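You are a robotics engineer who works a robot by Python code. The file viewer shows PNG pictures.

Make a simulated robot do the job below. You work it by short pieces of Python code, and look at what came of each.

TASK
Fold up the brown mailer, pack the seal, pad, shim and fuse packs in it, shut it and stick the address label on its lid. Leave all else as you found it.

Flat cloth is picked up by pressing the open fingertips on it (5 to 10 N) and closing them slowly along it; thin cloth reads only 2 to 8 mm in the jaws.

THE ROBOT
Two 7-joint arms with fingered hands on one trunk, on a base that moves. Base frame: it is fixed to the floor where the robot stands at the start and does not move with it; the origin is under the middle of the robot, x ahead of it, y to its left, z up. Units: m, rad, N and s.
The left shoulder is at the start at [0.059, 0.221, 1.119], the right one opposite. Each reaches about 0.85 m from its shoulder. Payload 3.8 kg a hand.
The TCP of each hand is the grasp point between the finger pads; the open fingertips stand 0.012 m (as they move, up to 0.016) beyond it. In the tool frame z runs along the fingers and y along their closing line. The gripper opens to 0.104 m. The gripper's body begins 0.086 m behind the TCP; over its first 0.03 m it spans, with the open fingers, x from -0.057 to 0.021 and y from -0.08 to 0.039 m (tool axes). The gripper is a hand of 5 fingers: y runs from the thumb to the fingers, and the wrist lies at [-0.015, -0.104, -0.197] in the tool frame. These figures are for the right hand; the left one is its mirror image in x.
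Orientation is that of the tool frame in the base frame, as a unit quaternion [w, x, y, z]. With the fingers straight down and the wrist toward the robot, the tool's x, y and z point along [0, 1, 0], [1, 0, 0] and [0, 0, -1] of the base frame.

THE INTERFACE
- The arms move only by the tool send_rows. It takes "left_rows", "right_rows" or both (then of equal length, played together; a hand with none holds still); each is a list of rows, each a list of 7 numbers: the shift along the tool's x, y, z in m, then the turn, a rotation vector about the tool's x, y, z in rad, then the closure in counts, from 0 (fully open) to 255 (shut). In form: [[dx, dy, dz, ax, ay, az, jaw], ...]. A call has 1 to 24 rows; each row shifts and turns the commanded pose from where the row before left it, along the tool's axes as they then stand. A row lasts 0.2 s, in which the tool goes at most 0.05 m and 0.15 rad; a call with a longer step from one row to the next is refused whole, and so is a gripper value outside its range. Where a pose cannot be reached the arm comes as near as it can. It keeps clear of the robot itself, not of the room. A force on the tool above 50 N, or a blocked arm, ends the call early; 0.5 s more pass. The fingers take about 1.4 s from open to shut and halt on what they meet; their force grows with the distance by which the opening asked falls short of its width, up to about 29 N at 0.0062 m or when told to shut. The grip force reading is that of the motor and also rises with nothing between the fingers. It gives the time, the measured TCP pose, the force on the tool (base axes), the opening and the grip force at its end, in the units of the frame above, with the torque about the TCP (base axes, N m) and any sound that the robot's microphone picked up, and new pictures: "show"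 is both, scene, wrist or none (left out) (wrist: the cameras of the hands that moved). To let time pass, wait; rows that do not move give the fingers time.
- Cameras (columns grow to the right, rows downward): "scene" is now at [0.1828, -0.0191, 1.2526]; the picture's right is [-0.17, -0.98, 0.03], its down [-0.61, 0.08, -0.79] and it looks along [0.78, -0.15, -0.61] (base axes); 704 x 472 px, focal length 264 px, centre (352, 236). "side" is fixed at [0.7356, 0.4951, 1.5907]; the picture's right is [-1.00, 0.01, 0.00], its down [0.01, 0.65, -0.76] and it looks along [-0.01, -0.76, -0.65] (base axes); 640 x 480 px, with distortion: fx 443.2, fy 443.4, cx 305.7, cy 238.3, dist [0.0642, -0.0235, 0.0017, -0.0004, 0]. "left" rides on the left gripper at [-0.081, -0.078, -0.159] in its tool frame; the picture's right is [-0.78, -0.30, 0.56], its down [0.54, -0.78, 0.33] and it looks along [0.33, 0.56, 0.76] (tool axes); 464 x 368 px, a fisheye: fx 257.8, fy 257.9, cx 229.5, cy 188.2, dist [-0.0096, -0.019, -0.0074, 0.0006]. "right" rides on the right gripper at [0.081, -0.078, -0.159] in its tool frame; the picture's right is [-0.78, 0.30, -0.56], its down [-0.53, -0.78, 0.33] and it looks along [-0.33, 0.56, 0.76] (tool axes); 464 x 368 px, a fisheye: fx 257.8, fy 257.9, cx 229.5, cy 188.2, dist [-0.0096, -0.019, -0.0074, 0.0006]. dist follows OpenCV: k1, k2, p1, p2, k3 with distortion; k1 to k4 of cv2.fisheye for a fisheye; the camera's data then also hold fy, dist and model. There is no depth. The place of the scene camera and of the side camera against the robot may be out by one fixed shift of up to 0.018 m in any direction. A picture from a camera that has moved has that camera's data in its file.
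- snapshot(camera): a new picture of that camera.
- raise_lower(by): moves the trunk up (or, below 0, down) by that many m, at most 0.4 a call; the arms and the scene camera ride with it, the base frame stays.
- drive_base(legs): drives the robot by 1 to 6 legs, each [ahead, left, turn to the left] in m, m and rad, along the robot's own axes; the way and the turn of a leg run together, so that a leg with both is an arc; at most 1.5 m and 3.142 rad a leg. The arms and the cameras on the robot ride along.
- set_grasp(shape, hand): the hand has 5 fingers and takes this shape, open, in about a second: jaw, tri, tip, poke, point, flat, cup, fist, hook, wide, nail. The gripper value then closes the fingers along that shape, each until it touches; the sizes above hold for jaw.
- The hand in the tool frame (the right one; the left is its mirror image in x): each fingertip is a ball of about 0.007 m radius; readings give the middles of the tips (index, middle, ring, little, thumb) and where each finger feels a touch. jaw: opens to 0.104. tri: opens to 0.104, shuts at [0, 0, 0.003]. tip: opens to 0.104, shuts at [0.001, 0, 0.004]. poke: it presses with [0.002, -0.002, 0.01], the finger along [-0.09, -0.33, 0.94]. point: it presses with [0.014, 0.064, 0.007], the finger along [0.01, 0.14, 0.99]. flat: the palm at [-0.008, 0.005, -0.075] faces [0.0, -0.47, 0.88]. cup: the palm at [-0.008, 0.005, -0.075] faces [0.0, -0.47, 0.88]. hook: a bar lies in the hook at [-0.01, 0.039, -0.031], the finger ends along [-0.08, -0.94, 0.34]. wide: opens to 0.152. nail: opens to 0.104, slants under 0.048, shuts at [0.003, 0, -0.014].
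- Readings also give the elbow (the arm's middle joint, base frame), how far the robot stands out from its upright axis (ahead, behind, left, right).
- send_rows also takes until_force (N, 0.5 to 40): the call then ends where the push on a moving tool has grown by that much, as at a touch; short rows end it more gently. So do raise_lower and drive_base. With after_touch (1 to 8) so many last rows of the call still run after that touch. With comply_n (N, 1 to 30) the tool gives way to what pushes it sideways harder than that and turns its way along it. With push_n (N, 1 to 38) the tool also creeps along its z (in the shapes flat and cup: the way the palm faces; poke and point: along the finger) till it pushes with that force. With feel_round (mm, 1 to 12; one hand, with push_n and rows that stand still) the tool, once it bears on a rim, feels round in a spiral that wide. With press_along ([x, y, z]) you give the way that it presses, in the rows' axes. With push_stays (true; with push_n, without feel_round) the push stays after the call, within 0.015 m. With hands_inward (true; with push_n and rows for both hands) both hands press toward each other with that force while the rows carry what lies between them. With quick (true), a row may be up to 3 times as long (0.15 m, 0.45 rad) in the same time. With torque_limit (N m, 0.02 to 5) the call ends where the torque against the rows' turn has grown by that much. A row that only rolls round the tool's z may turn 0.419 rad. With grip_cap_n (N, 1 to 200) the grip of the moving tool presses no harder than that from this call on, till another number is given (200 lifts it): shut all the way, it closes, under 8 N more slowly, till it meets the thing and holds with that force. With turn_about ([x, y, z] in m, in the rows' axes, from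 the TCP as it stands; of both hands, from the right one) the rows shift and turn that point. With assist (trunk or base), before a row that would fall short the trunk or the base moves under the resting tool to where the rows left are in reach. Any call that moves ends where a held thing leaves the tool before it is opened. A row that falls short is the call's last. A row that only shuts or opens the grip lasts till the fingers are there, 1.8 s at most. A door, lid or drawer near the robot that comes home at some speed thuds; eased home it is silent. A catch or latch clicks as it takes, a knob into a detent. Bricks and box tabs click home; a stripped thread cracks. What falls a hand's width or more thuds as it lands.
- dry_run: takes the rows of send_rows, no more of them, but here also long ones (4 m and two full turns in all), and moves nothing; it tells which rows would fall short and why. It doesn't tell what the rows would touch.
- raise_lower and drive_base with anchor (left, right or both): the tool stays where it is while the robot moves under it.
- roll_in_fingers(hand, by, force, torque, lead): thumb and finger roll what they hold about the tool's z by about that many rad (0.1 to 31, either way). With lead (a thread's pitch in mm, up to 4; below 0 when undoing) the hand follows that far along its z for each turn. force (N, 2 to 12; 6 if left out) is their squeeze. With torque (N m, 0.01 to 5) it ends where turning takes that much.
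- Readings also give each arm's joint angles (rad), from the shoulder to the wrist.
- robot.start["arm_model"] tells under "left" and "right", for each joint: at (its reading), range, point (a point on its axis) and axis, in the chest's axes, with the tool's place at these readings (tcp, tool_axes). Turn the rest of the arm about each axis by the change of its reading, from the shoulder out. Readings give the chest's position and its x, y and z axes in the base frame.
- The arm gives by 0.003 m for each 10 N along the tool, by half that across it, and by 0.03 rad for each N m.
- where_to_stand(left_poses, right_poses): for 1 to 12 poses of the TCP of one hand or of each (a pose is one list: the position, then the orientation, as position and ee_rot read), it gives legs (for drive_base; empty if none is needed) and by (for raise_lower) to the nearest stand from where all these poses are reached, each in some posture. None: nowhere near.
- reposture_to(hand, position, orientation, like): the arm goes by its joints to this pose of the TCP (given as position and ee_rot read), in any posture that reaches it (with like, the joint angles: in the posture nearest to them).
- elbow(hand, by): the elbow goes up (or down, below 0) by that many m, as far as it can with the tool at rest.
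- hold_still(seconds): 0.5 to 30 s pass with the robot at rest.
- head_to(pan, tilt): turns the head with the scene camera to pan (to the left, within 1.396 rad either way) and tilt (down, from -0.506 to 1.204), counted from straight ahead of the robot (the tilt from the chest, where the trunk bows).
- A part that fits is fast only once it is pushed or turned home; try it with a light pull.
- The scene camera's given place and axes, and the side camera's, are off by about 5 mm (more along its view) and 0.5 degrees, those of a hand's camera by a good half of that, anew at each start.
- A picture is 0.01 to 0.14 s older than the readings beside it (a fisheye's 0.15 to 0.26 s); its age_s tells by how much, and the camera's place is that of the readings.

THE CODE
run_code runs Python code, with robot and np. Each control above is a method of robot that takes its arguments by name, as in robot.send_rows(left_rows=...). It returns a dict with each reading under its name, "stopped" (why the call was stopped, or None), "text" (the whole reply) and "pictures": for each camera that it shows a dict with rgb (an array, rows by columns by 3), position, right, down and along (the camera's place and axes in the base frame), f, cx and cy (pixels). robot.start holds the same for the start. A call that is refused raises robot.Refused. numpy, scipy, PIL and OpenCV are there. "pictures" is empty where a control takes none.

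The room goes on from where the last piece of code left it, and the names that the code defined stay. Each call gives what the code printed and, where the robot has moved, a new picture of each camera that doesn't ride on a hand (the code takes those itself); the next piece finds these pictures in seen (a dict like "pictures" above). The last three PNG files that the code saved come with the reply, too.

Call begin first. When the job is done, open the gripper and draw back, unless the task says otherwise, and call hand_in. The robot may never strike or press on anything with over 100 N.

Request:
begin()

```text
The code runs in /workdir/runs/start0.
time: 0.0
left_position: [0.4725, 0.0657, 1.0031]
left_ee_rot: [-0.001, 0.707, 0.707, -0.001]
left_contact_force: [-0.3, 0.0, -0.8]
left_moment: [-0.02, 0.02, -0.02]
left_finger_gap: 0.1038
left_gripper_force: 0.1
left_shape: jaw
left_fingertips: [[-0.0063, 0.0584, 0.0033], [0.011, 0.0592, 0.0036], [0.0275, 0.0598, -0.0003], [0.0429, 0.0573, -0.0188], [0.0001, -0.0593, 0.0024]]
left_joint angles: [1.218, 0.476, -0.792, 2.149, 0.686, -2.011, 1.04]
left_elbow: [0.3039, 0.3349, 1.0028]
right_position: [0.3997, -0.3133, 0.9684]
right_ee_rot: [-0.001, 0.708, 0.707, 0.0]
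right_contact_force: [-0.3, 0.8, 0.1]
right_moment: [-0.03, 0.03, -0.01]
right_finger_gap: 0.1035
right_gripper_force: 0.1
right_shape: jaw
right_fingertips: [[0.0059, 0.0584, 0.0035], [-0.0108, 0.0594, 0.003], [-0.0281, 0.0593, 0.0], [-0.0437, 0.0566, -0.0186], [0.0001, -0.0596, 0.0013]]
right_joint angles: [0.609, 2.183, -0.438, 2.466, 1.478, -0.693, 0.862]
right_elbow: [0.0146, -0.4663, 1.2719]
trunk travel left (down, up): [-0.2, 0.256]
robot x, y, heading: [-0.0003, -0.0015, -0.002]
stands out: [0.549, 0.316, 0.403, 0.547]
chest position: [0.0185, 0.0003, 1.1274]
chest axes: [[0.9851, 0.0, -0.1721], [0.0, 1.0, 0.0001], [0.1721, -0.0001, 0.9851]]
head pan, tilt: [-0.175, 0.489]
at 0 s; pictures: scene, side
```

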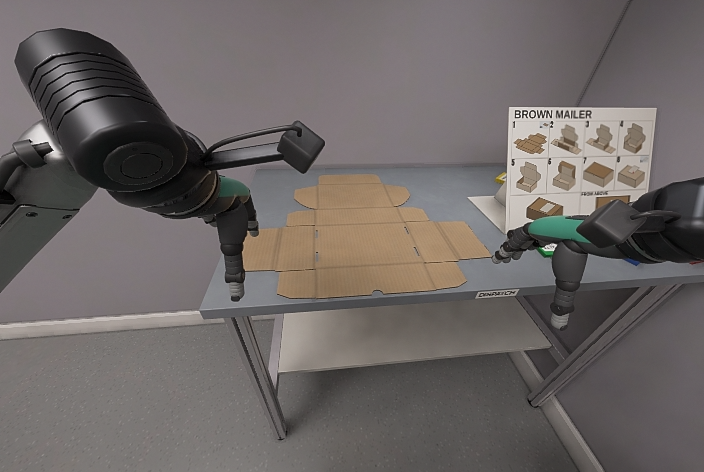

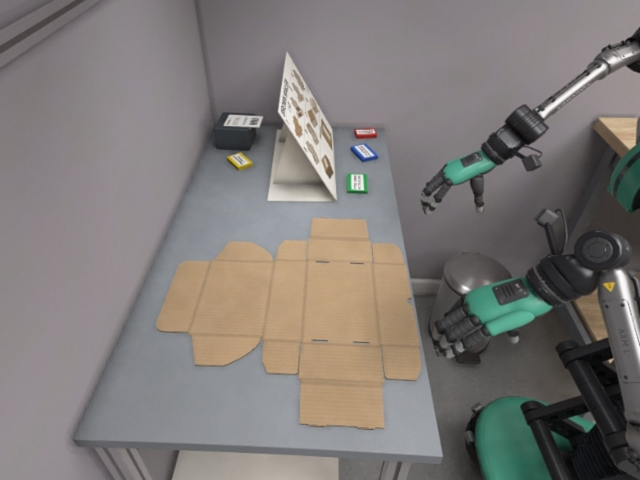

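```python
from PIL import Image
import cv2, json
print(robot.start.keys())
print(robot.start['arm_model'])
def save(p,name,scale=2,crop=None):
    im=Image.fromarray(p['rgb'] if isinstance(p,dict) else p)
    if crop: im=im.crop(crop)
    im=im.resize((int(im.width*scale),int(im.height*scale)),Image.LANCZOS)
    im.save(name)
sp=robot.start['pictures']
for k,v in sp.items(): print(k,{a:b for a,b in v.items() if a!='rgb'})
save(sp['scene'],'a.png',5,(490,95,680,285))
r=robot.snapshot(camera='right'); save(r['pictures']['right'],'b.png',2)
r=robot.snapshot(camera='left'); save(r['pictures']['left'],'c.png',2)
print({a:b for a,b in r['pictures']['left'].items() if a!='rgb'})
```

```text
dict_keys(['stopped', 'text', 'time', 'left_position', 'left_ee_rot', 'left_contact_force', 'left_moment', 'left_finger_gap', 'left_gripper_force', 'left_shape', 'left_fingertips', 'left_joint angles', 'left_elbow', 'right_position', 'right_ee_rot', 'right_contact_force', 'right_moment', 'right_finger_gap', 'right_gripper_force', 'right_shape', 'right_fingertips', 'right_joint angles', 'right_elbow', 'trunk travel left (down, up)', 'robot x, y, heading', 'stands out', 'chest position', 'chest axes', 'head pan, tilt', 'pictures', 'arm_model'])
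{'left': {'at': [1.21824, 0.47647, -0.7922, 2.14885, 0.68644, -2.00992, 1.03987], 'range': [[-1.15192, 2.96706], [-0.40143, 2.56563], [-2.56563, 2.56563], [0.03491, 2.51327], [-2.86234, 2.86234], [-2.00713, 2.00713], [-3.00197, 3.00197]], 'point': [[0.0397, 0.1521, 0.0002], [0.0397, 0.2212, 0.0002], [0.1128, 0.2613, -0.0267], [0.2995, 0.3364, -0.0732], [0.3295, 0.2556, -0.0063], [0.3303, 0.0815, 0.1331], [0.3705, 0.0816, 0.0955]], 'axis': [[0.0, -1.0, 0.0001], [0.3451, 0.0001, 0.9386], [-0.834, -0.4586, 0.3067], [0.0566, -0.6241, -0.7793], [-0.0039, 0.7804, -0.6252], [-0.5891, -0.507, -0.6292], [-0.7298, -0.0007, 0.6837]], 'slides': [False, False, False, False, False, False, False], 'tcp': [0.467, 0.0667, -0.0433], 'tool_axes': [[-0.0011, 1.0, -0.0002], [0.9852, 0.0011, 0.1714], [0.1714, 0.0, -0.9852]]}, 'right': {'at': [0.60825, 2.18393, -0.43773, 2.46563, 1.47794, -0.69307, 0.86254], 'range': [[-1.15192, 2.96706], [-0.40143, 2.56563], [-2.56563, 2.56563], [0.03491, 2.51327], [-2.86234, 2.86234], [-2.00713, 2.00713], [-3.00197, 3.00197]], 'point': [[0.0397, -0.152, 0.0002], [0.0397, -0.221, 0.0002], [0.0109, -0.2927, 0.0416], [-0.0285, -0.4671, 0.145], [0.0759, -0.4369, 0.1358], [0.2645, -0.3286, 0.0862], [0.3046, -0.3286, 0.0486]], 'axis': [[0.0, -1.0, 0.0001], [-0.8205, 0.0, -0.5717], [-0.329, -0.8178, 0.4722], [-0.0757, 0.5212, 0.8501], [0.8455, 0.4854, -0.2223], [0.5192, -0.6506, 0.5542], [0.7299, 0.0002, -0.6836]], 'slides': [False, False, False, False, False, False, False], 'tcp': [0.4012, -0.3136, -0.0902], 'tool_axes': [[-0.0001, 1.0, 0.0002], [0.9852, 0.0001, 0.1716], [0.1716, 0.0002, -0.9852]]}}
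scene {'position': array([ 0.1828, -0.0191,  1.2526]), 'right': array([-0.1703, -0.9849,  0.0297]), 'down': array([-0.6072,  0.0812, -0.7904]), 'along': array([ 0.7761, -0.1526, -0.6119]), 'f': 264.4, 'cx': 352.0, 'cy': 236.0, 'age_s': 0.04}
right {'position': array([ 0.3218, -0.2333,  1.1252]), 'right': array([ 0.2971, -0.7765,  0.5558]), 'down': array([-0.7769, -0.5349, -0.332 ]), 'along': array([ 0.555 , -0.3332, -0.7622]), 'f': 257.8, 'cx': 229.5, 'cy': 188.2, 'fy': 257.9, 'dist': array([-0.0096, -0.019 , -0.0074,  0.0006]), 'model': 'fisheye', 'age_s': 0.224}
left {'position': array([ 0.3946, -0.0137,  1.1619]), 'right': array([-0.2954, -0.7756, -0.558 ]), 'down': array([-0.7786,  0.5338, -0.3298]), 'along': array([ 0.5537,  0.337 , -0.7615]), 'f': 257.8, 'cx': 229.5, 'cy': 188.2, 'fy': 257.9, 'dist': array([-0.0096, -0.019 , -0.0074,  0.0006]), 'model': 'fisheye', 'age_s': 0.185}
side {'position': array([0.7356, 0.4951, 1.5907]), 'right': array([-0.9999,  0.0103,  0.    ]), 'down': array([ 0.0067,  0.651 , -0.759 ]), 'along': array([-0.0078, -0.759 , -0.651 ]), 'f': 443.2, 'cx': 305.7, 'cy': 238.3, 'fy': 443.4, 'dist': array([ 0.0642, -0.0235,  0.0017, -0.0004,  0.    ]), 'model': 'radial', 'age_s': 0.123}
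{'position': array([ 0.3946, -0.0137,  1.1619]), 'right': array([-0.2954, -0.7756, -0.558 ]), 'down': array([-0.7786,  0.5338, -0.3298]), 'along': array([ 0.5537,  0.337 , -0.7615]), 'f': 257.8, 'cx': 229.5, 'cy': 188.2, 'fy': 257.9, 'dist': array([-0.0096, -0.019 , -0.0074,  0.0006]), 'model': 'fisheye', 'age_s': 0.185}
at 0 s; pictures: a.png, b.png, c.png
```

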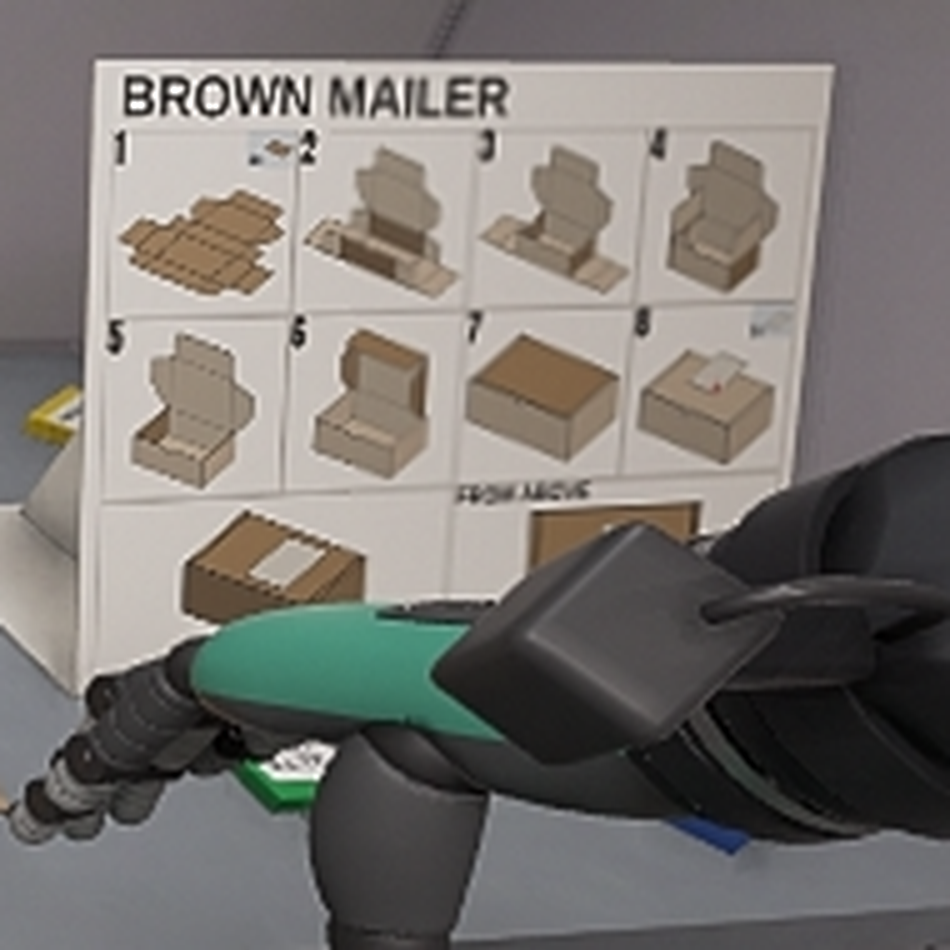

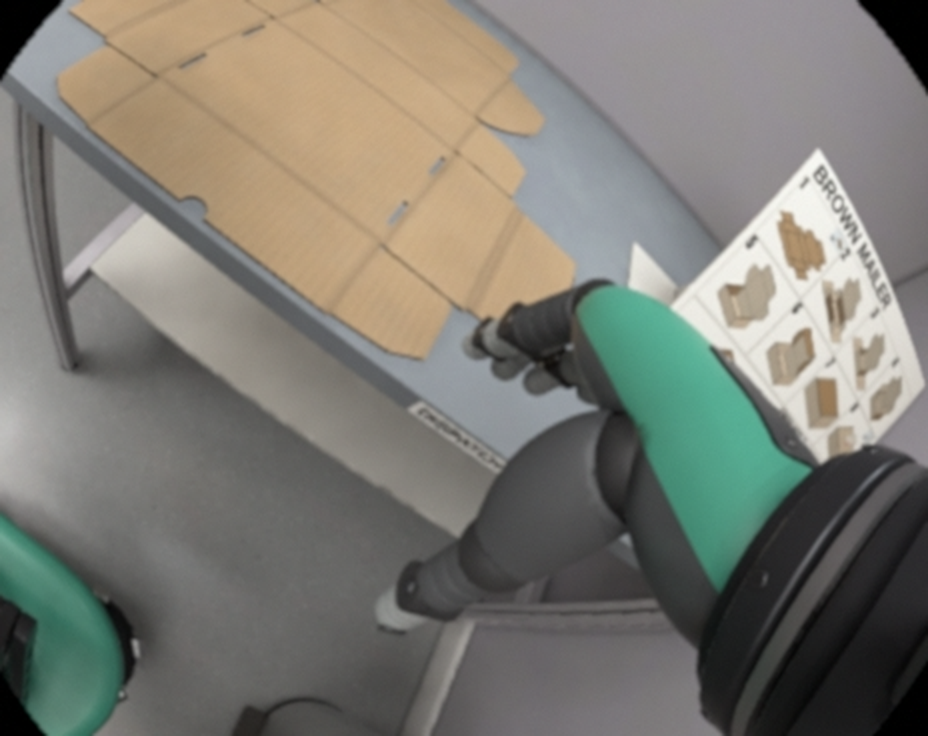

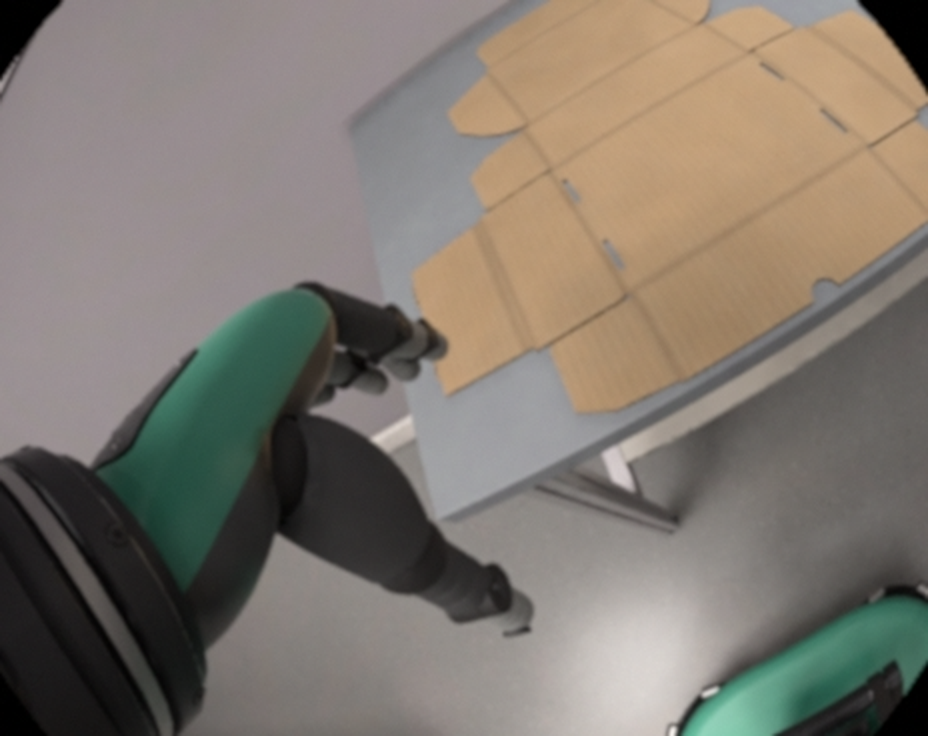

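```python
src = r'''
import numpy as np, cv2
from PIL import Image, ImageDraw
from scipy.spatial.transform import Rotation as Rot
np.set_printoptions(precision=4,suppress=True,linewidth=160)
def A(*x): return np.array(x if len(x)>1 else x[0],float)
def unit(v): v=np.array(v,float); return v/np.linalg.norm(v)
def q2R(q): return Rot.from_quat([q[1],q[2],q[3],q[0]]).as_matrix()
def R2q(R): q=Rot.from_matrix(R).as_quat(); return [float(q[3]),float(q[0]),float(q[1]),float(q[2])]
def rot(axis,deg): return Rot.from_rotvec(unit(axis)*np.radians(deg)).as_matrix()
def camK(p): return np.array([[p['f'],0,p['cx']],[0,p.get('fy',p['f']),p['cy']],[0,0,1.]])
def camR(p): return np.array([p['right'],p['down'],p['along']])
def ray(p,uv):
    pt=np.array([[uv]],float); K=camK(p)
    if p.get('model')=='fisheye': n=cv2.fisheye.undistortPoints(pt,K,np.array(p['dist'],float))[0,0]
    elif 'dist' in p: n=cv2.undistortPoints(pt,K,np.array(p['dist'],float))[0,0]
    else: n=np.array([(uv[0]-p['cx'])/p['f'],(uv[1]-p['cy'])/p['f']])
    return np.array(p['position'],float),unit(camR(p).T@np.array([n[0],n[1],1]))
def onz(p,uv,z):
    o,d=ray(p,uv); return o+d*(z-o[2])/d[2]
def onplane(p,uv,p0,n):
    o,d=ray(p,uv); return o+d*np.dot(A(p0)-o,n)/np.dot(d,n)
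def tri(*obs):
    M=np.zeros((3,3));b=np.zeros(3);rs=[]
    for p,uv in obs:
        o,d=ray(p,uv);P=np.eye(3)-np.outer(d,d);M+=P;b+=P@o;rs.append((o,P))
    x=np.linalg.solve(M,b)
    return x,[round(float(np.linalg.norm(P@(x-o))),4) for o,P in rs]
def proj(p,X):
    X=np.atleast_2d(np.array(X,float)); c=(X-p['position'])@camR(p).T; K=camK(p)
    if p.get('model')=='fisheye':
        r=np.hypot(c[:,0],c[:,1]);th=np.arctan2(r,c[:,2]);k=p['dist']
        td=th*(1+k[0]*th**2+k[1]*th**4+k[2]*th**6+k[3]*th**8)
        return np.stack([K[0,0]*td*c[:,0]/r+K[0,2],K[1,1]*td*c[:,1]/r+K[1,2]],1)
    d=np.array(p.get('dist',np.zeros(5)),float)
    return cv2.projectPoints(c,np.zeros(3),np.zeros(3),K,d)[0][:,0]
def save(p,name,scale=2,crop=None,pts=None,grid=0):
    im=Image.fromarray(p['rgb'] if isinstance(p,dict) else p)
    x0,y0=(crop[0],crop[1]) if crop else (0,0)
    if crop: im=im.crop(crop)
    w,h=im.size
    im=im.resize((int(w*scale),int(h*scale)),Image.LANCZOS)
    d=ImageDraw.Draw(im)
    if pts is not None:
        for u,v in proj(p,pts):
            u=(u+.5-x0)*scale;v=(v+.5-y0)*scale
            d.ellipse([u-2,v-2,u+2,v+2],fill=(255,0,0))
    if grid:
        for u in range((x0//grid+1)*grid,x0+w,grid):
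            U=(u+.5-x0)*scale; d.line([U,0,U,8],fill=(255,255,0)); d.text((U+2,8),str(u),fill=(255,255,0))
        for v in range((y0//grid+1)*grid,y0+h,grid):
            V=(v+.5-y0)*scale; d.line([0,V,8,V],fill=(255,255,0)); d.text((10,V-5),str(v),fill=(255,255,0))
    im.save(name)
def ortho(p,z,xr,yr,res=0.001):
    # top view: up = +x, left = +y
    xs=np.arange(xr[1],xr[0],-res); ys=np.arange(yr[1],yr[0],-res)
    X,Y=np.meshgrid(xs,ys,indexing='ij')
    uv=proj(p,np.stack([X.ravel(),Y.ravel(),np.full(X.size,z)],1)).reshape(X.shape+(2,)).astype(np.float32)
    return cv2.remap(p['rgb'],uv[...,0],uv[...,1],cv2.INTER_CUBIC)
def saveortho(p,name,z,xr,yr,res=0.001,step=0.05,pts=None):
    im=Image.fromarray(ortho(p,z,xr,yr,res)); d=ImageDraw.Draw(im)
    for x in np.arange(np.ceil(xr[0]/step)*step,xr[1],step):
        V=(xr[1]-x)/res; d.text((2,V-5),'%.2f'%x,fill=(255,255,0))
        for y in np.arange(np.ceil(yr[0]/step)*step,yr[1],step):
            U=(yr[1]-y)/res; d.line([U-3,V,U+3,V],fill=(0,0,255)); d.line([U,V-3,U,V+3],fill=(0,0,255))
    for y in np.arange(np.ceil(yr[0]/step)*step,yr[1],step):
        U=(yr[1]-y)/res; d.text((U-12,2),'%.2f'%y,fill=(255,255,0))
    if pts is not None:
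        for q in pts:
            U=(yr[1]-q[1])/res;V=(xr[1]-q[0])/res; d.ellipse([U-2,V-2,U+2,V+2],fill=(255,0,0))
    im.save(name)
'''
open('lib1.py','w').write(src); exec(src)
sc,sd=sp['scene'],sp['side']
save(sc,'a.png',4,(230,160,510,310),grid=20)
save(sd,'b.png',3.5,(140,200,450,470),grid=20)
save(sd,'c.png',5,(200,90,410,210),grid=20)
```

```text
at 0 s; pictures: a.png, b.png, c.png
```

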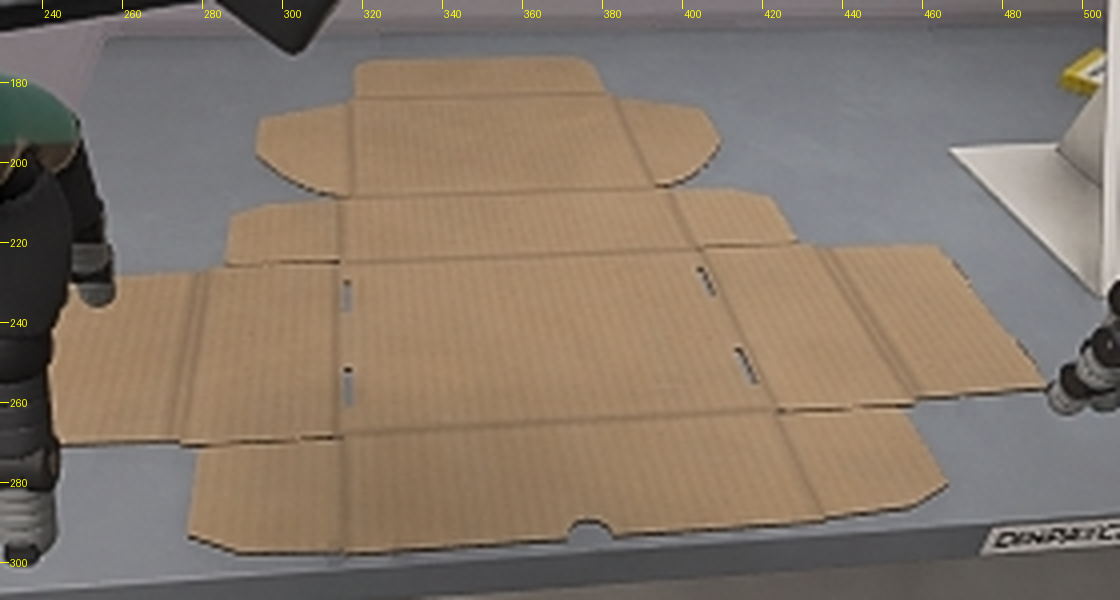

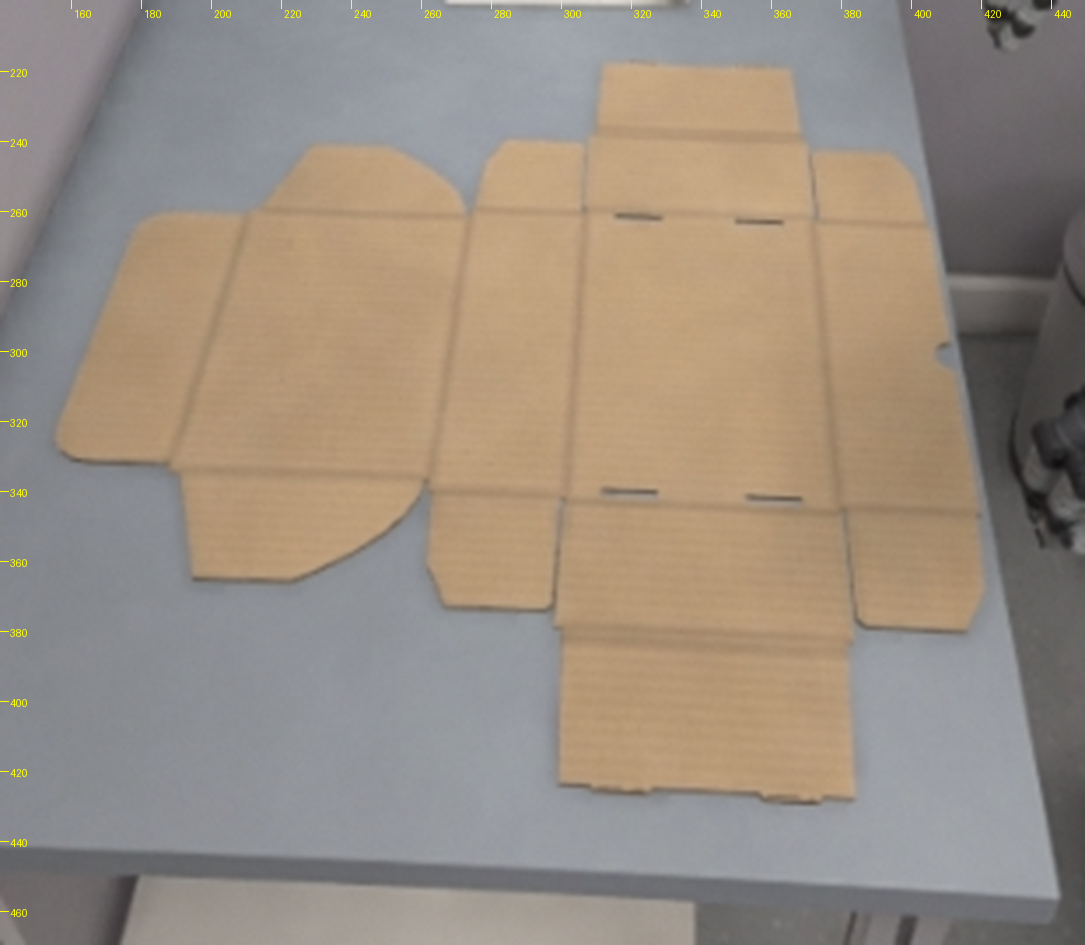

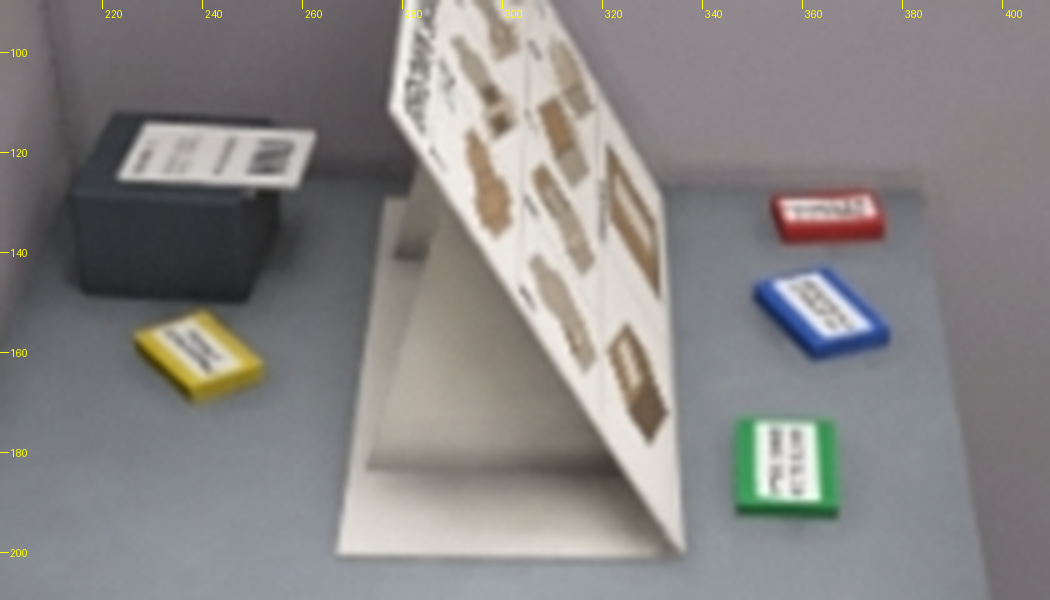

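```python
L0=r['pictures']['left']; R0=robot.snapshot(camera='right')['pictures']['right']
def sc_(u,v): return (230+u/4-.5,160+v/4-.5)
def sd_(u,v): return (140+u/3.5-.5,200+v/3.5-.5)
def h_(u,v): return (u/2-.5,v/2-.5)
pairs={'slotLB':((347,295),(630,491),(571,190),(254,31)),'slotLF':((348,387),(773,497),(612,253),(193,62)),'slotRB':((706,281),(638,216),(771,71),(437,166)),'slotRF':((746,365),(759,221),(833,120),(398,213))}
for k,(a,b,c,d) in pairs.items():
    print(k,tri((sc,sc_(*a)),(sd,sd_(*b))),tri((L0,h_(*c)),(R0,h_(*d))),tri((sc,sc_(*a)),(sd,sd_(*b)),(L0,h_(*c)),(R0,h_(*d))))
```

```text
slotLB (array([ 0.7009, -0.0359,  0.8659]), [0.0051, 0.0051]) (array([ 0.7237, -0.0336,  0.8427]), [0.0007, 0.0007]) (array([ 0.7035, -0.0377,  0.8606]), [0.0056, 0.0064, 0.0054, 0.007])
slotLF (array([ 0.6203, -0.0317,  0.8644]), [0.0058, 0.0058]) (array([ 0.6414, -0.0281,  0.8416]), [0.0012, 0.0012]) (array([ 0.6236, -0.033 ,  0.8602]), [0.0063, 0.0068, 0.0066, 0.0071])
slotRB (array([ 0.6886, -0.2603,  0.8643]), [0.0054, 0.0054]) (array([ 0.7073, -0.2614,  0.8445]), [0.0013, 0.0013]) (array([ 0.6902, -0.2581,  0.8608]), [0.0021, 0.0093, 0.0084, 0.0046])
slotRF (array([ 0.6074, -0.2559,  0.864 ]), [0.0048, 0.0048]) (array([ 0.6237, -0.2562,  0.8457]), [0.001, 0.001]) (array([ 0.6096, -0.2533,  0.8616]), [0.0029, 0.0083, 0.0088, 0.0033])
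at 0 s; pictures: none, as the robot has not moved
```

```python
saveortho(sd,'a.png',0.8645,(0.45,1.1),(-0.48,0.18),res=0.0007)
a=robot.head_to(pan=-1.2,tilt=0.7); b=robot.head_to(pan=1.2,tilt=0.7)
save(np.vstack([a['pictures']['scene']['rgb'],b['pictures']['scene']['rgb']]),'b.png',1.2)
print(a['text'])
c=robot.head_to(pan=-0.175,tilt=0.489)
```

```text
time: 1.7
left_position: [0.4725, 0.0657, 1.0031]
left_ee_rot: [-0.001, 0.707, 0.707, -0.001]
left_contact_force: [-0.1, 1.2, -0.4]
left_moment: [0.01, -0.01, -0.01]
left_finger_gap: 0.1038
left_gripper_force: 0.1
left_shape: jaw
left_fingertips: [[-0.0063, 0.0584, 0.0033], [0.011, 0.0592, 0.0036], [0.0275, 0.0598, -0.0003], [0.0429, 0.0573, -0.0188], [0.0001, -0.0593, 0.0024]]
left_joint angles: [1.218, 0.476, -0.792, 2.149, 0.686, -2.011, 1.04]
left_elbow: [0.3039, 0.3349, 1.0028]
right_position: [0.3997, -0.3133, 0.9684]
right_ee_rot: [-0.001, 0.708, 0.707, 0.0]
right_contact_force: [0.3, 0.4, 0.3]
right_moment: [-0.03, -0.01, 0.0]
right_finger_gap: 0.1035
right_gripper_force: 0.1
right_shape: jaw
right_fingertips: [[0.0059, 0.0584, 0.0035], [-0.0108, 0.0594, 0.003], [-0.0281, 0.0593, 0.0], [-0.0437, 0.0566, -0.0186], [0.0001, -0.0596, 0.0013]]
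right_joint angles: [0.609, 2.183, -0.438, 2.466, 1.478, -0.693, 0.862]
right_elbow: [0.0146, -0.4663, 1.2719]
trunk travel left (down, up): [-0.2, 0.256]
robot x, y, heading: [-0.0003, -0.0015, -0.002]
stands out: [0.549, 0.316, 0.403, 0.547]
chest position: [0.0185, 0.0003, 1.1274]
chest axes: [[0.9851, 0.0, -0.1721], [0.0, 1.0, 0.0001], [0.1721, -0.0001, 0.9851]]
head pan, tilt: [-1.201, 0.7]
at 6 s; pictures: scene, side, a.png, b.png
```

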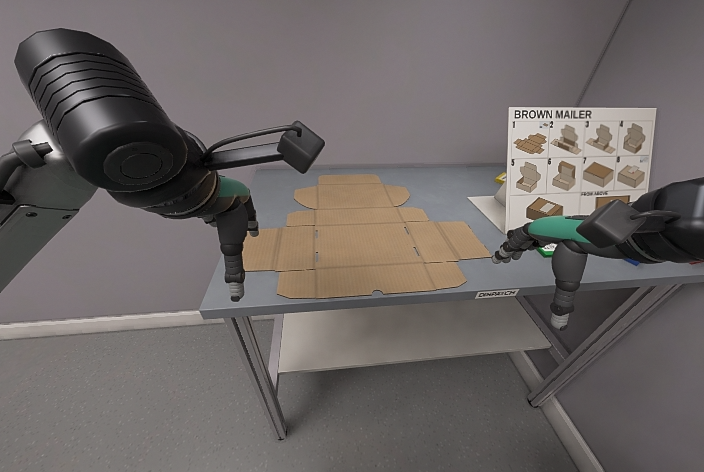

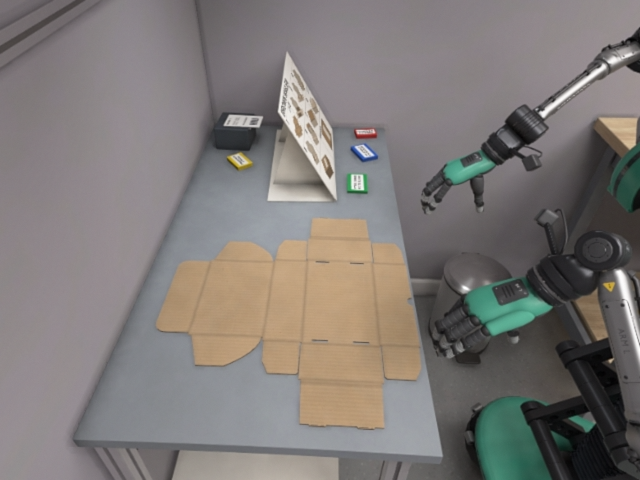

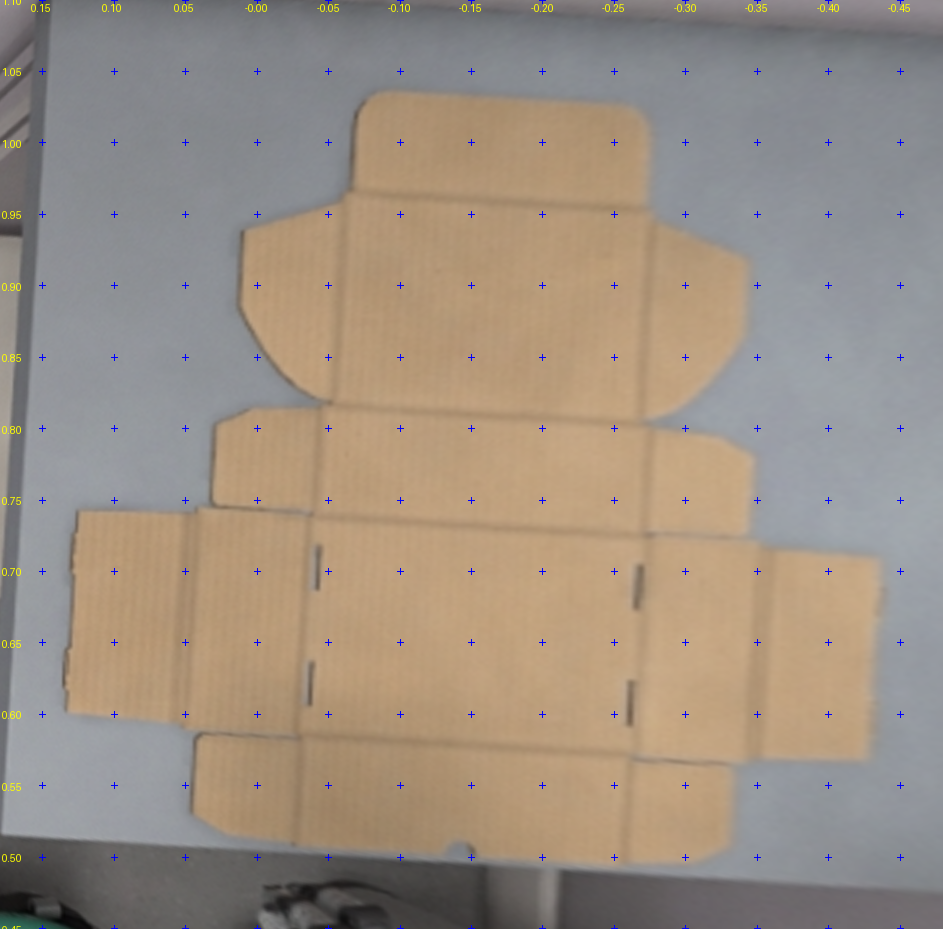

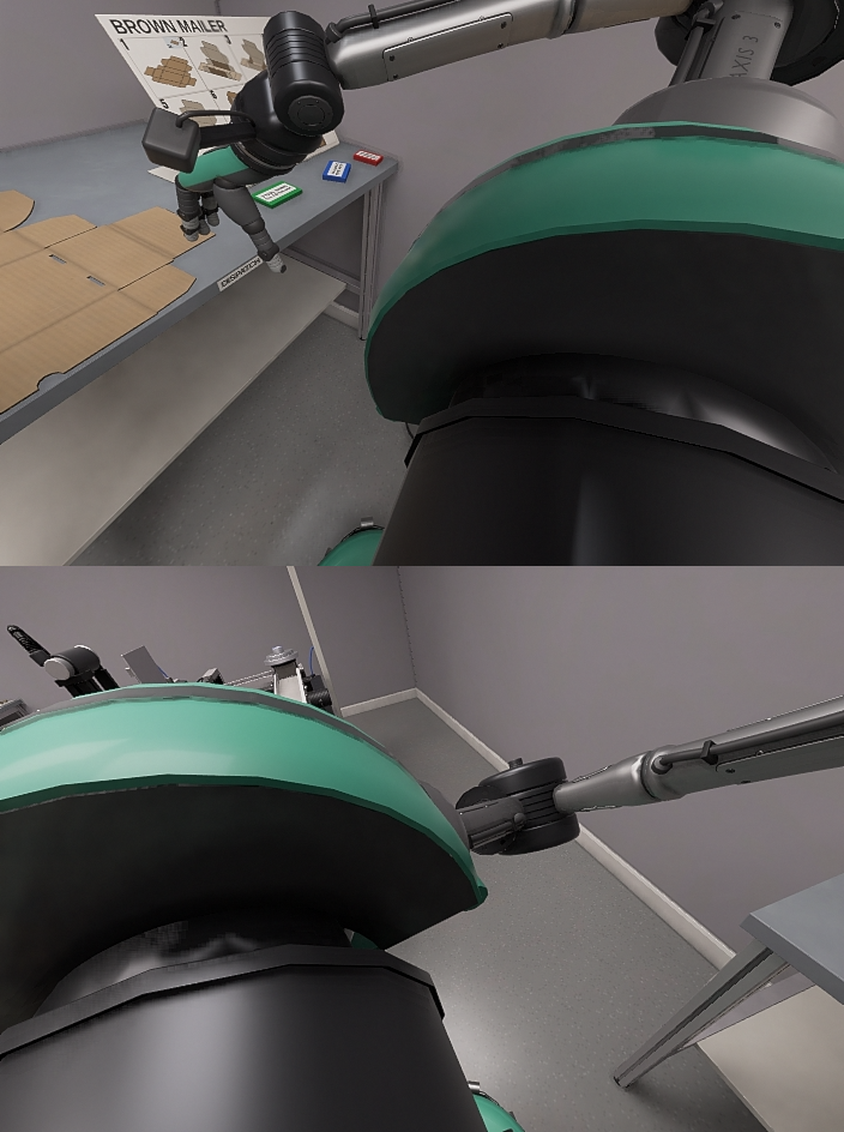

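```python
src2 = r'''
ST={'r':robot.start}
LOG=[]
def upd(r):
    if 'left_position' in r: ST['r']=r
    return r
def pose(h): r=ST['r']; return A(r[h+'_position']),q2R(r[h+'_ee_rot'])
def tips(h):
    p,R=pose(h); return p+A(ST['r'][h+'_fingertips'])@R.T
def F(h): return A(ST['r'][h+'_contact_force'])
DOWN=np.array([[0,1,0],[1,0,0],[0,0,-1.]]).T
def brief(r=None,hs=('left','right')):
    r=r or ST['r']
    std={'time','position','ee_rot','contact_force','moment','finger_gap','gripper_force','shape','fingertips','joint angles','elbow'}
    for h in hs:
        print(h[0].upper(),r[h+'_position'],'F',r[h+'_contact_force'],'gap',r[h+'_finger_gap'],'gf',r[h+'_gripper_force'],r[h+'_shape'],'q',r[h+'_joint angles'])
    extra(r)
def extra(r):
    std=('time','position','ee_rot','contact_force','moment','finger_gap','gripper_force','shape','fingertips','joint angles','elbow')
    for l in r['text'].split('\n'):
        k=l.split(':')[0]
        if k.replace('left_','').replace('right_','') in std or k in('trunk travel left (down, up)','robot x, y, heading','stands out','chest position','chest axes','head pan, tilt'): continue
        if l.strip(): print('  >>',l)
JAW={'left':0,'right':0}
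CMD={}
def interp(p0,R0,p1,R1,n):
    rv=Rot.from_matrix(R0.T@R1).as_rotvec()
    return [(p0+(p1-p0)*i/n,R0@Rot.from_rotvec(rv*i/n).as_matrix()) for i in range(1,n+1)]
def nsteps(p0,R0,p1,R1,v,w):
    return max(1,int(np.ceil(max(np.linalg.norm(p1-p0)/v,np.linalg.norm(Rot.from_matrix(R0.T@R1).as_rotvec())/w)-1e-6)))
def torows(p,R,seq,jaws):
    rows=[]
    for (p1,R1),j in zip(seq,jaws):
        rows.append([float(x) for x in R.T@(p1-p)]+[float(x) for x in Rot.from_matrix(R.T@R1).as_rotvec()]+[int(round(j))])
        p,R=p1,R1
    return rows
def path(left=None,right=None,v=0.03,w=0.12,jl=None,jr=None,verbose=True,dry=False,**kw):
    """left/right: lists of (p,R) or (p,R,jaw) waypoints, equal length if both"""
    W={h:x for h,x in(('left',left),('right',right)) if x is not None}
    if jl is not None: JAW['left']=jl
    if jr is not None: JAW['right']=jr
    cur={h:pose(h) for h in W}; seq={h:[] for h in W}; jw={h:[] for h in W}; jc={h:JAW[h] for h in W}
    for i in range(len(next(iter(W.values())))):
        tg={h:(cur[h][0] if W[h][i][0] is None else A(W[h][i][0]),cur[h][1] if W[h][i][1] is None else W[h][i][1]) for h in W}
        n=max(nsteps(*cur[h],*tg[h],v,w) for h in W)
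        if dry: n=1
        for h in W:
            seq[h]+=interp(*cur[h],*tg[h],n); cur[h]=tg[h]
            j1=W[h][i][2] if len(W[h][i])>2 else jc[h]
            jw[h]+=list(np.linspace(jc[h],j1,n+1)[1:]); jc[h]=j1
    N=len(next(iter(seq.values())))
    if dry:
        r=robot.dry_run(**{h+'_rows':torows(*pose(h),seq[h],jw[h]) for h in W}); print(r['text']); return r
    st={h:pose(h) for h in W}
    for k in range(0,N,24):
        args={h+'_rows':torows(*st[h],seq[h][k:k+24],jw[h][k:k+24]) for h in W}
        r=upd(robot.send_rows(**args,**kw))
        for h in W: JAW[h]=args[h+'_rows'][-1][6]; st[h]=pose(h)
        if verbose: extra(r)
        if r['stopped']: break
    if verbose:
        for h in W:
            p,R=pose(h); print(h[0].upper(),p,'err',(p-cur[h][0]),'ang %.1f'%np.degrees(np.linalg.norm(Rot.from_matrix(R.T@cur[h][1]).as_rotvec())),'F',r[h+'_contact_force'],'gap',r[h+'_finger_gap'],'gf',r[h+'_gripper_force'])
    return r
def go(h,p=None,R=None,**kw): return path(**{h:[(p,R)]},**kw)
def by(h,d,**kw): return go(h,pose(h)[0]+A(d),**kw)
def grip(h,j,n=1,verbose=True,**kw):
    JAW[h]=j; r=upd(robot.send_rows(**{h+'_rows':[[0,0,0,0,0,0,j]]*n},**kw))
    if verbose: brief(r,(h,))
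    return r
def shape(h,s): JAW[h]=0; return upd(robot.set_grasp(shape=s,hand=h))
def snap(c): return robot.snapshot(camera=c)['pictures'][c]
def head(p,t): return upd(robot.head_to(pan=p,tilt=t))['pictures']['scene']
def drive(legs,**kw):
    r=upd(robot.drive_base(legs=legs,**kw)); extra(r); print('base',r['robot x, y, heading'],r['stands out']); return r
def lift(b,**kw):
    r=upd(robot.raise_lower(by=b,**kw)); extra(r); print('chest',r['chest position'],r['trunk travel left (down, up)']); return r
# kinematics
AM=robot.start['arm_model']
def fkc(h,q):
    m=AM[h]; R=np.eye(3); t=np.zeros(3); pts=[];axs=[]
    for i in range(7):
        a=unit(m['axis'][i]); c=A(m['point'][i])
        pts.append(R@c+t); axs.append(R@a)
        Ri=Rot.from_rotvec(a*(q[i]-m['at'][i])).as_matrix()
        t=R@(c-Ri@c)+t; R=R@Ri
    return R@A(m['tcp'])+t,R@A(m['tool_axes']).T,np.array(pts),np.array(axs)
def chest(): r=ST['r']; return A(r['chest position']),A(r['chest axes']).T
def ik(h,p,R,q0=None,ch=None,it=150,center=0.02):
    cp,cR=ch or chest(); pc=cR.T@(A(p)-cp); Rc=cR.T@R
    lim=A(AM[h]['range']); q=A(q0 if q0 is not None else ST['r'][h+'_joint angles']).copy()
    mid=lim.mean(1); half=(lim[:,1]-lim[:,0])/2
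    for k in range(it):
        t,Rt,pts,axs=fkc(h,q)
        e=np.r_[pc-t,0.3*Rot.from_matrix(Rc@Rt.T).as_rotvec()]
        J=np.vstack([np.cross(axs,t-pts).T,0.3*axs.T])
        free=np.ones(7)
        for _ in range(3):
            Jf=J*free; Jp=Jf.T@np.linalg.inv(Jf@Jf.T+1e-4*np.eye(6)); dq=Jp@e
            if k<it*0.7: dq+=(np.eye(7)-Jp@Jf)@(-center*5*((q-mid)/half)**5)*free
            bad=((q+dq<lim[:,0])&(q<=lim[:,0]+1e-6))|((q+dq>lim[:,1])&(q>=lim[:,1]-1e-6))
            if not bad.any(): break
            free[bad]=0
        s=np.abs(dq).max()
        if s>0.25: dq*=0.25/s
        q=np.clip(q+dq,lim[:,0],lim[:,1])
        if s<2e-4: break
    t,Rt,pts,axs=fkc(h,q)
    return q,np.linalg.norm(pc-t),np.degrees(np.linalg.norm(Rot.from_matrix(Rc@Rt.T).as_rotvec())),np.min(np.minimum(q-lim[:,0],lim[:,1]-q)),pts@cR.T+cp
'''
open('lib2.py','w').write(src2); exec(src2)
upd(c)
for h in ('left','right'):
    q=ST['r'][h+'_joint angles']; t,Rt,pts,axs=fkc(h,q); cp,cR=chest(); print(cR@t+cp,pose(h)[0],pts@cR.T+cp)
path(left=[([0.40,0.25,1.02],DOWN)],right=[([0.33,-0.45,0.90],DOWN)],dry=True)
```

```text
[0.471  0.067  1.0044] [0.4725 0.0657 1.0031] [[0.0576 0.1524 1.1208]
 [0.0576 0.2215 1.1208]
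 [0.125  0.2616 1.0817]
 [0.301  0.3366 1.0037]
 [0.342  0.2558 1.0645]
 [0.3667 0.0817 1.2017]
 [0.3998 0.0818 1.1577]]
[ 0.3982 -0.3129  0.9695] [ 0.3997 -0.3133  0.9684] [[ 0.0576 -0.1517  1.1207]
 [ 0.0576 -0.2207  1.1207]
 [ 0.0364 -0.2925  1.1664]
 [ 0.0154 -0.467   1.2749]
 [ 0.1166 -0.4367  1.2479]
 [ 0.2938 -0.3282  1.1667]
 [ 0.3269 -0.3281  1.1228]]
every row is in reach
left fingertips at the last pose, as now bent (base frame): [[0.458, 0.245, 1.017], [0.459, 0.262, 1.016], [0.46, 0.279, 1.02], [0.457, 0.294, 1.039], [0.341, 0.251, 1.018]]
right fingertips at the last pose, as now bent (base frame): [[0.388, -0.444, 0.897], [0.389, -0.461, 0.896], [0.389, -0.478, 0.9], [0.387, -0.493, 0.919], [0.271, -0.451, 0.898]]
at 6 s; pictures: scene, side
```

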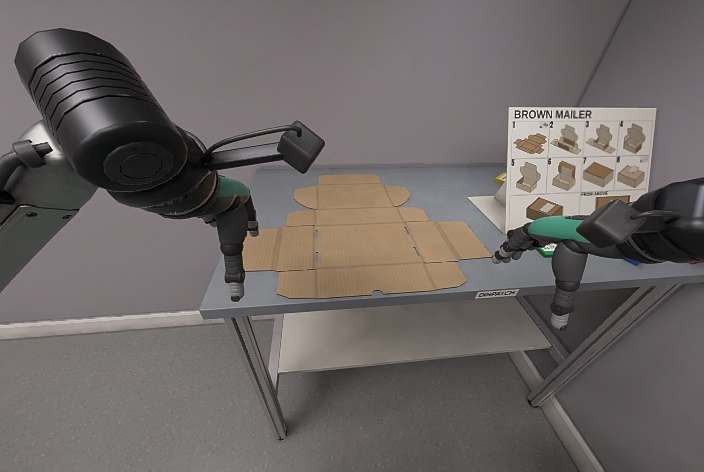

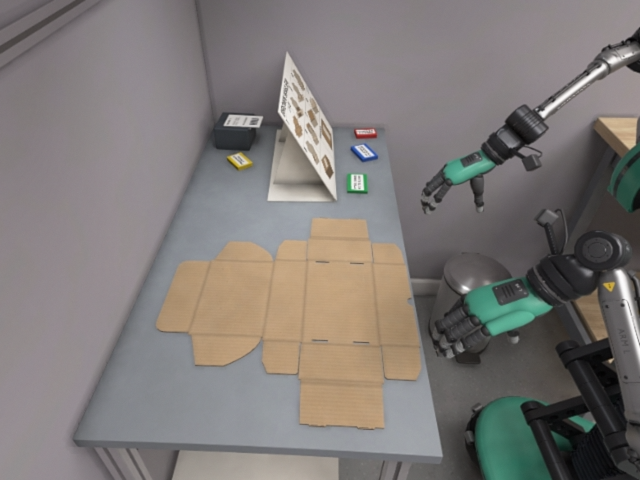

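```python
SH=A(0.019,0.001,-0.02)
for n,uv,z in [('table far front',(384,127),.8645),('table far back',(213,127),.8645),('table near front',(442,457),.8645),('table near back',(73,440),.8645),('bin base',(470,355),0.02),('bin top',(476,275),0.35),('wall floor',(430,293),0.02),('card LF',(336,200),.8645),('card LB',(267,200),.8645),('card RF',(332,127),.8645),('green',(357,182),.877),('blue',(364,151),.877),('red',(365,131),.877),('yellow',(239,159),.877),('disp FL',(249,149),.8645),('disp BL',(216,148),.8645),('bench',(597,120),0.85)]:
    print(n,onz(sd,uv,z)+SH)
path(left=[([0.40,0.25,1.02],DOWN)],right=[([0.36,-0.42,0.90],DOWN)])
```

```text
table far front [ 0.4628 -0.9522  0.8445]
table far back [ 1.0668 -0.9576  0.8445]
table near front [0.5361 0.1812 0.8445]
table near back [1.1273 0.1456 0.8445]
bin base [ 0.0652 -0.5897  0.    ]
bin top [ 0.0794 -0.7251  0.33  ]
wall floor [ 0.1512 -0.9319  0.    ]
card LF [ 0.6594 -0.5142  0.8445]
card LB [ 0.8524 -0.5162  0.8445]
card RF [ 0.6465 -0.9552  0.8445]
green [ 0.5947 -0.5851  0.857 ]
blue [ 0.5551 -0.7631  0.857 ]
red [ 0.5369 -0.899   0.857 ]
yellow [ 0.9498 -0.7175  0.857 ]
disp FL [ 0.927  -0.802   0.8445]
disp BL [ 1.0355 -0.8089  0.8445]
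bench [-0.3115 -1.0135  0.83  ]
  >> left joints allow a turn about the tool's z of: [3.84, -0.524]
  >> right joints allow a turn about the tool's z of: [0.0, 0.0]
L [0.3988 0.2501 1.0163] err [-0.0012  0.0001 -0.0037] ang 0.2 F [1.0, 0.7, -0.1] gap 0.1038 gf 0.0
R [ 0.3593 -0.4191  0.9011] err [-0.0007  0.0009  0.0011] ang 0.2 F [-0.6, 0.5, -0.5] gap 0.1035 gf 0.0
at 9 s; pictures: scene, side
```

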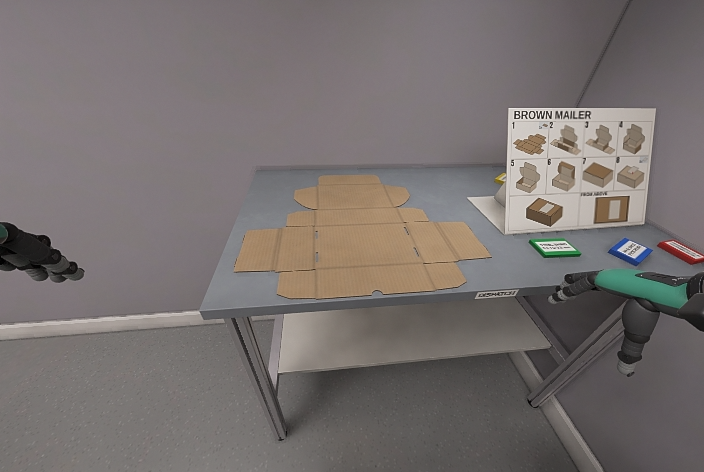

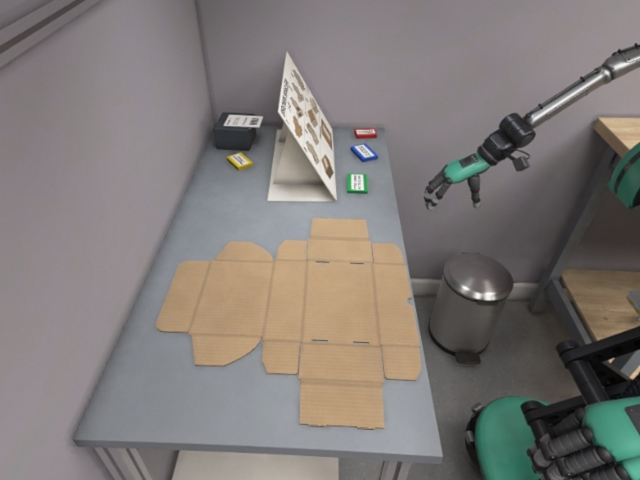

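```python
path(left=[([0.40,0.25,1.02],DOWN)],right=[([0.38,-0.42,0.95],DOWN)])
r=drive([[0.10,-0.15,-0.053]])
p=head(-0.05,0.45)
save(p,'a.png',1.5)
print(r['chest position'],r['chest axes'])
```

```text
>> left joints allow a turn about the tool's z of: [3.84, -0.524]
  >> right joints allow a turn about the tool's z of: [0.0, -2.269]
L [0.4    0.252  1.0213] err [0.     0.002  0.0013] ang 0.2 F [-0.1, -0.1, 0.1] gap 0.1038 gf 0.0
R [ 0.3816 -0.419   0.9476] err [ 0.0016  0.001  -0.0024] ang 0.2 F [0.6, 0.2, -0.2] gap 0.1036 gf 0.0
base [0.0981, -0.1546, -0.053] [0.478, 0.391, 0.578, 0.525]
[0.1192, -0.1564, 1.1281] [[0.9838, -0.0503, -0.172], [0.0513, 0.9987, 0.0015], [0.1717, -0.0103, 0.9851]]
at 13 s; pictures: scene, side, a.png
```

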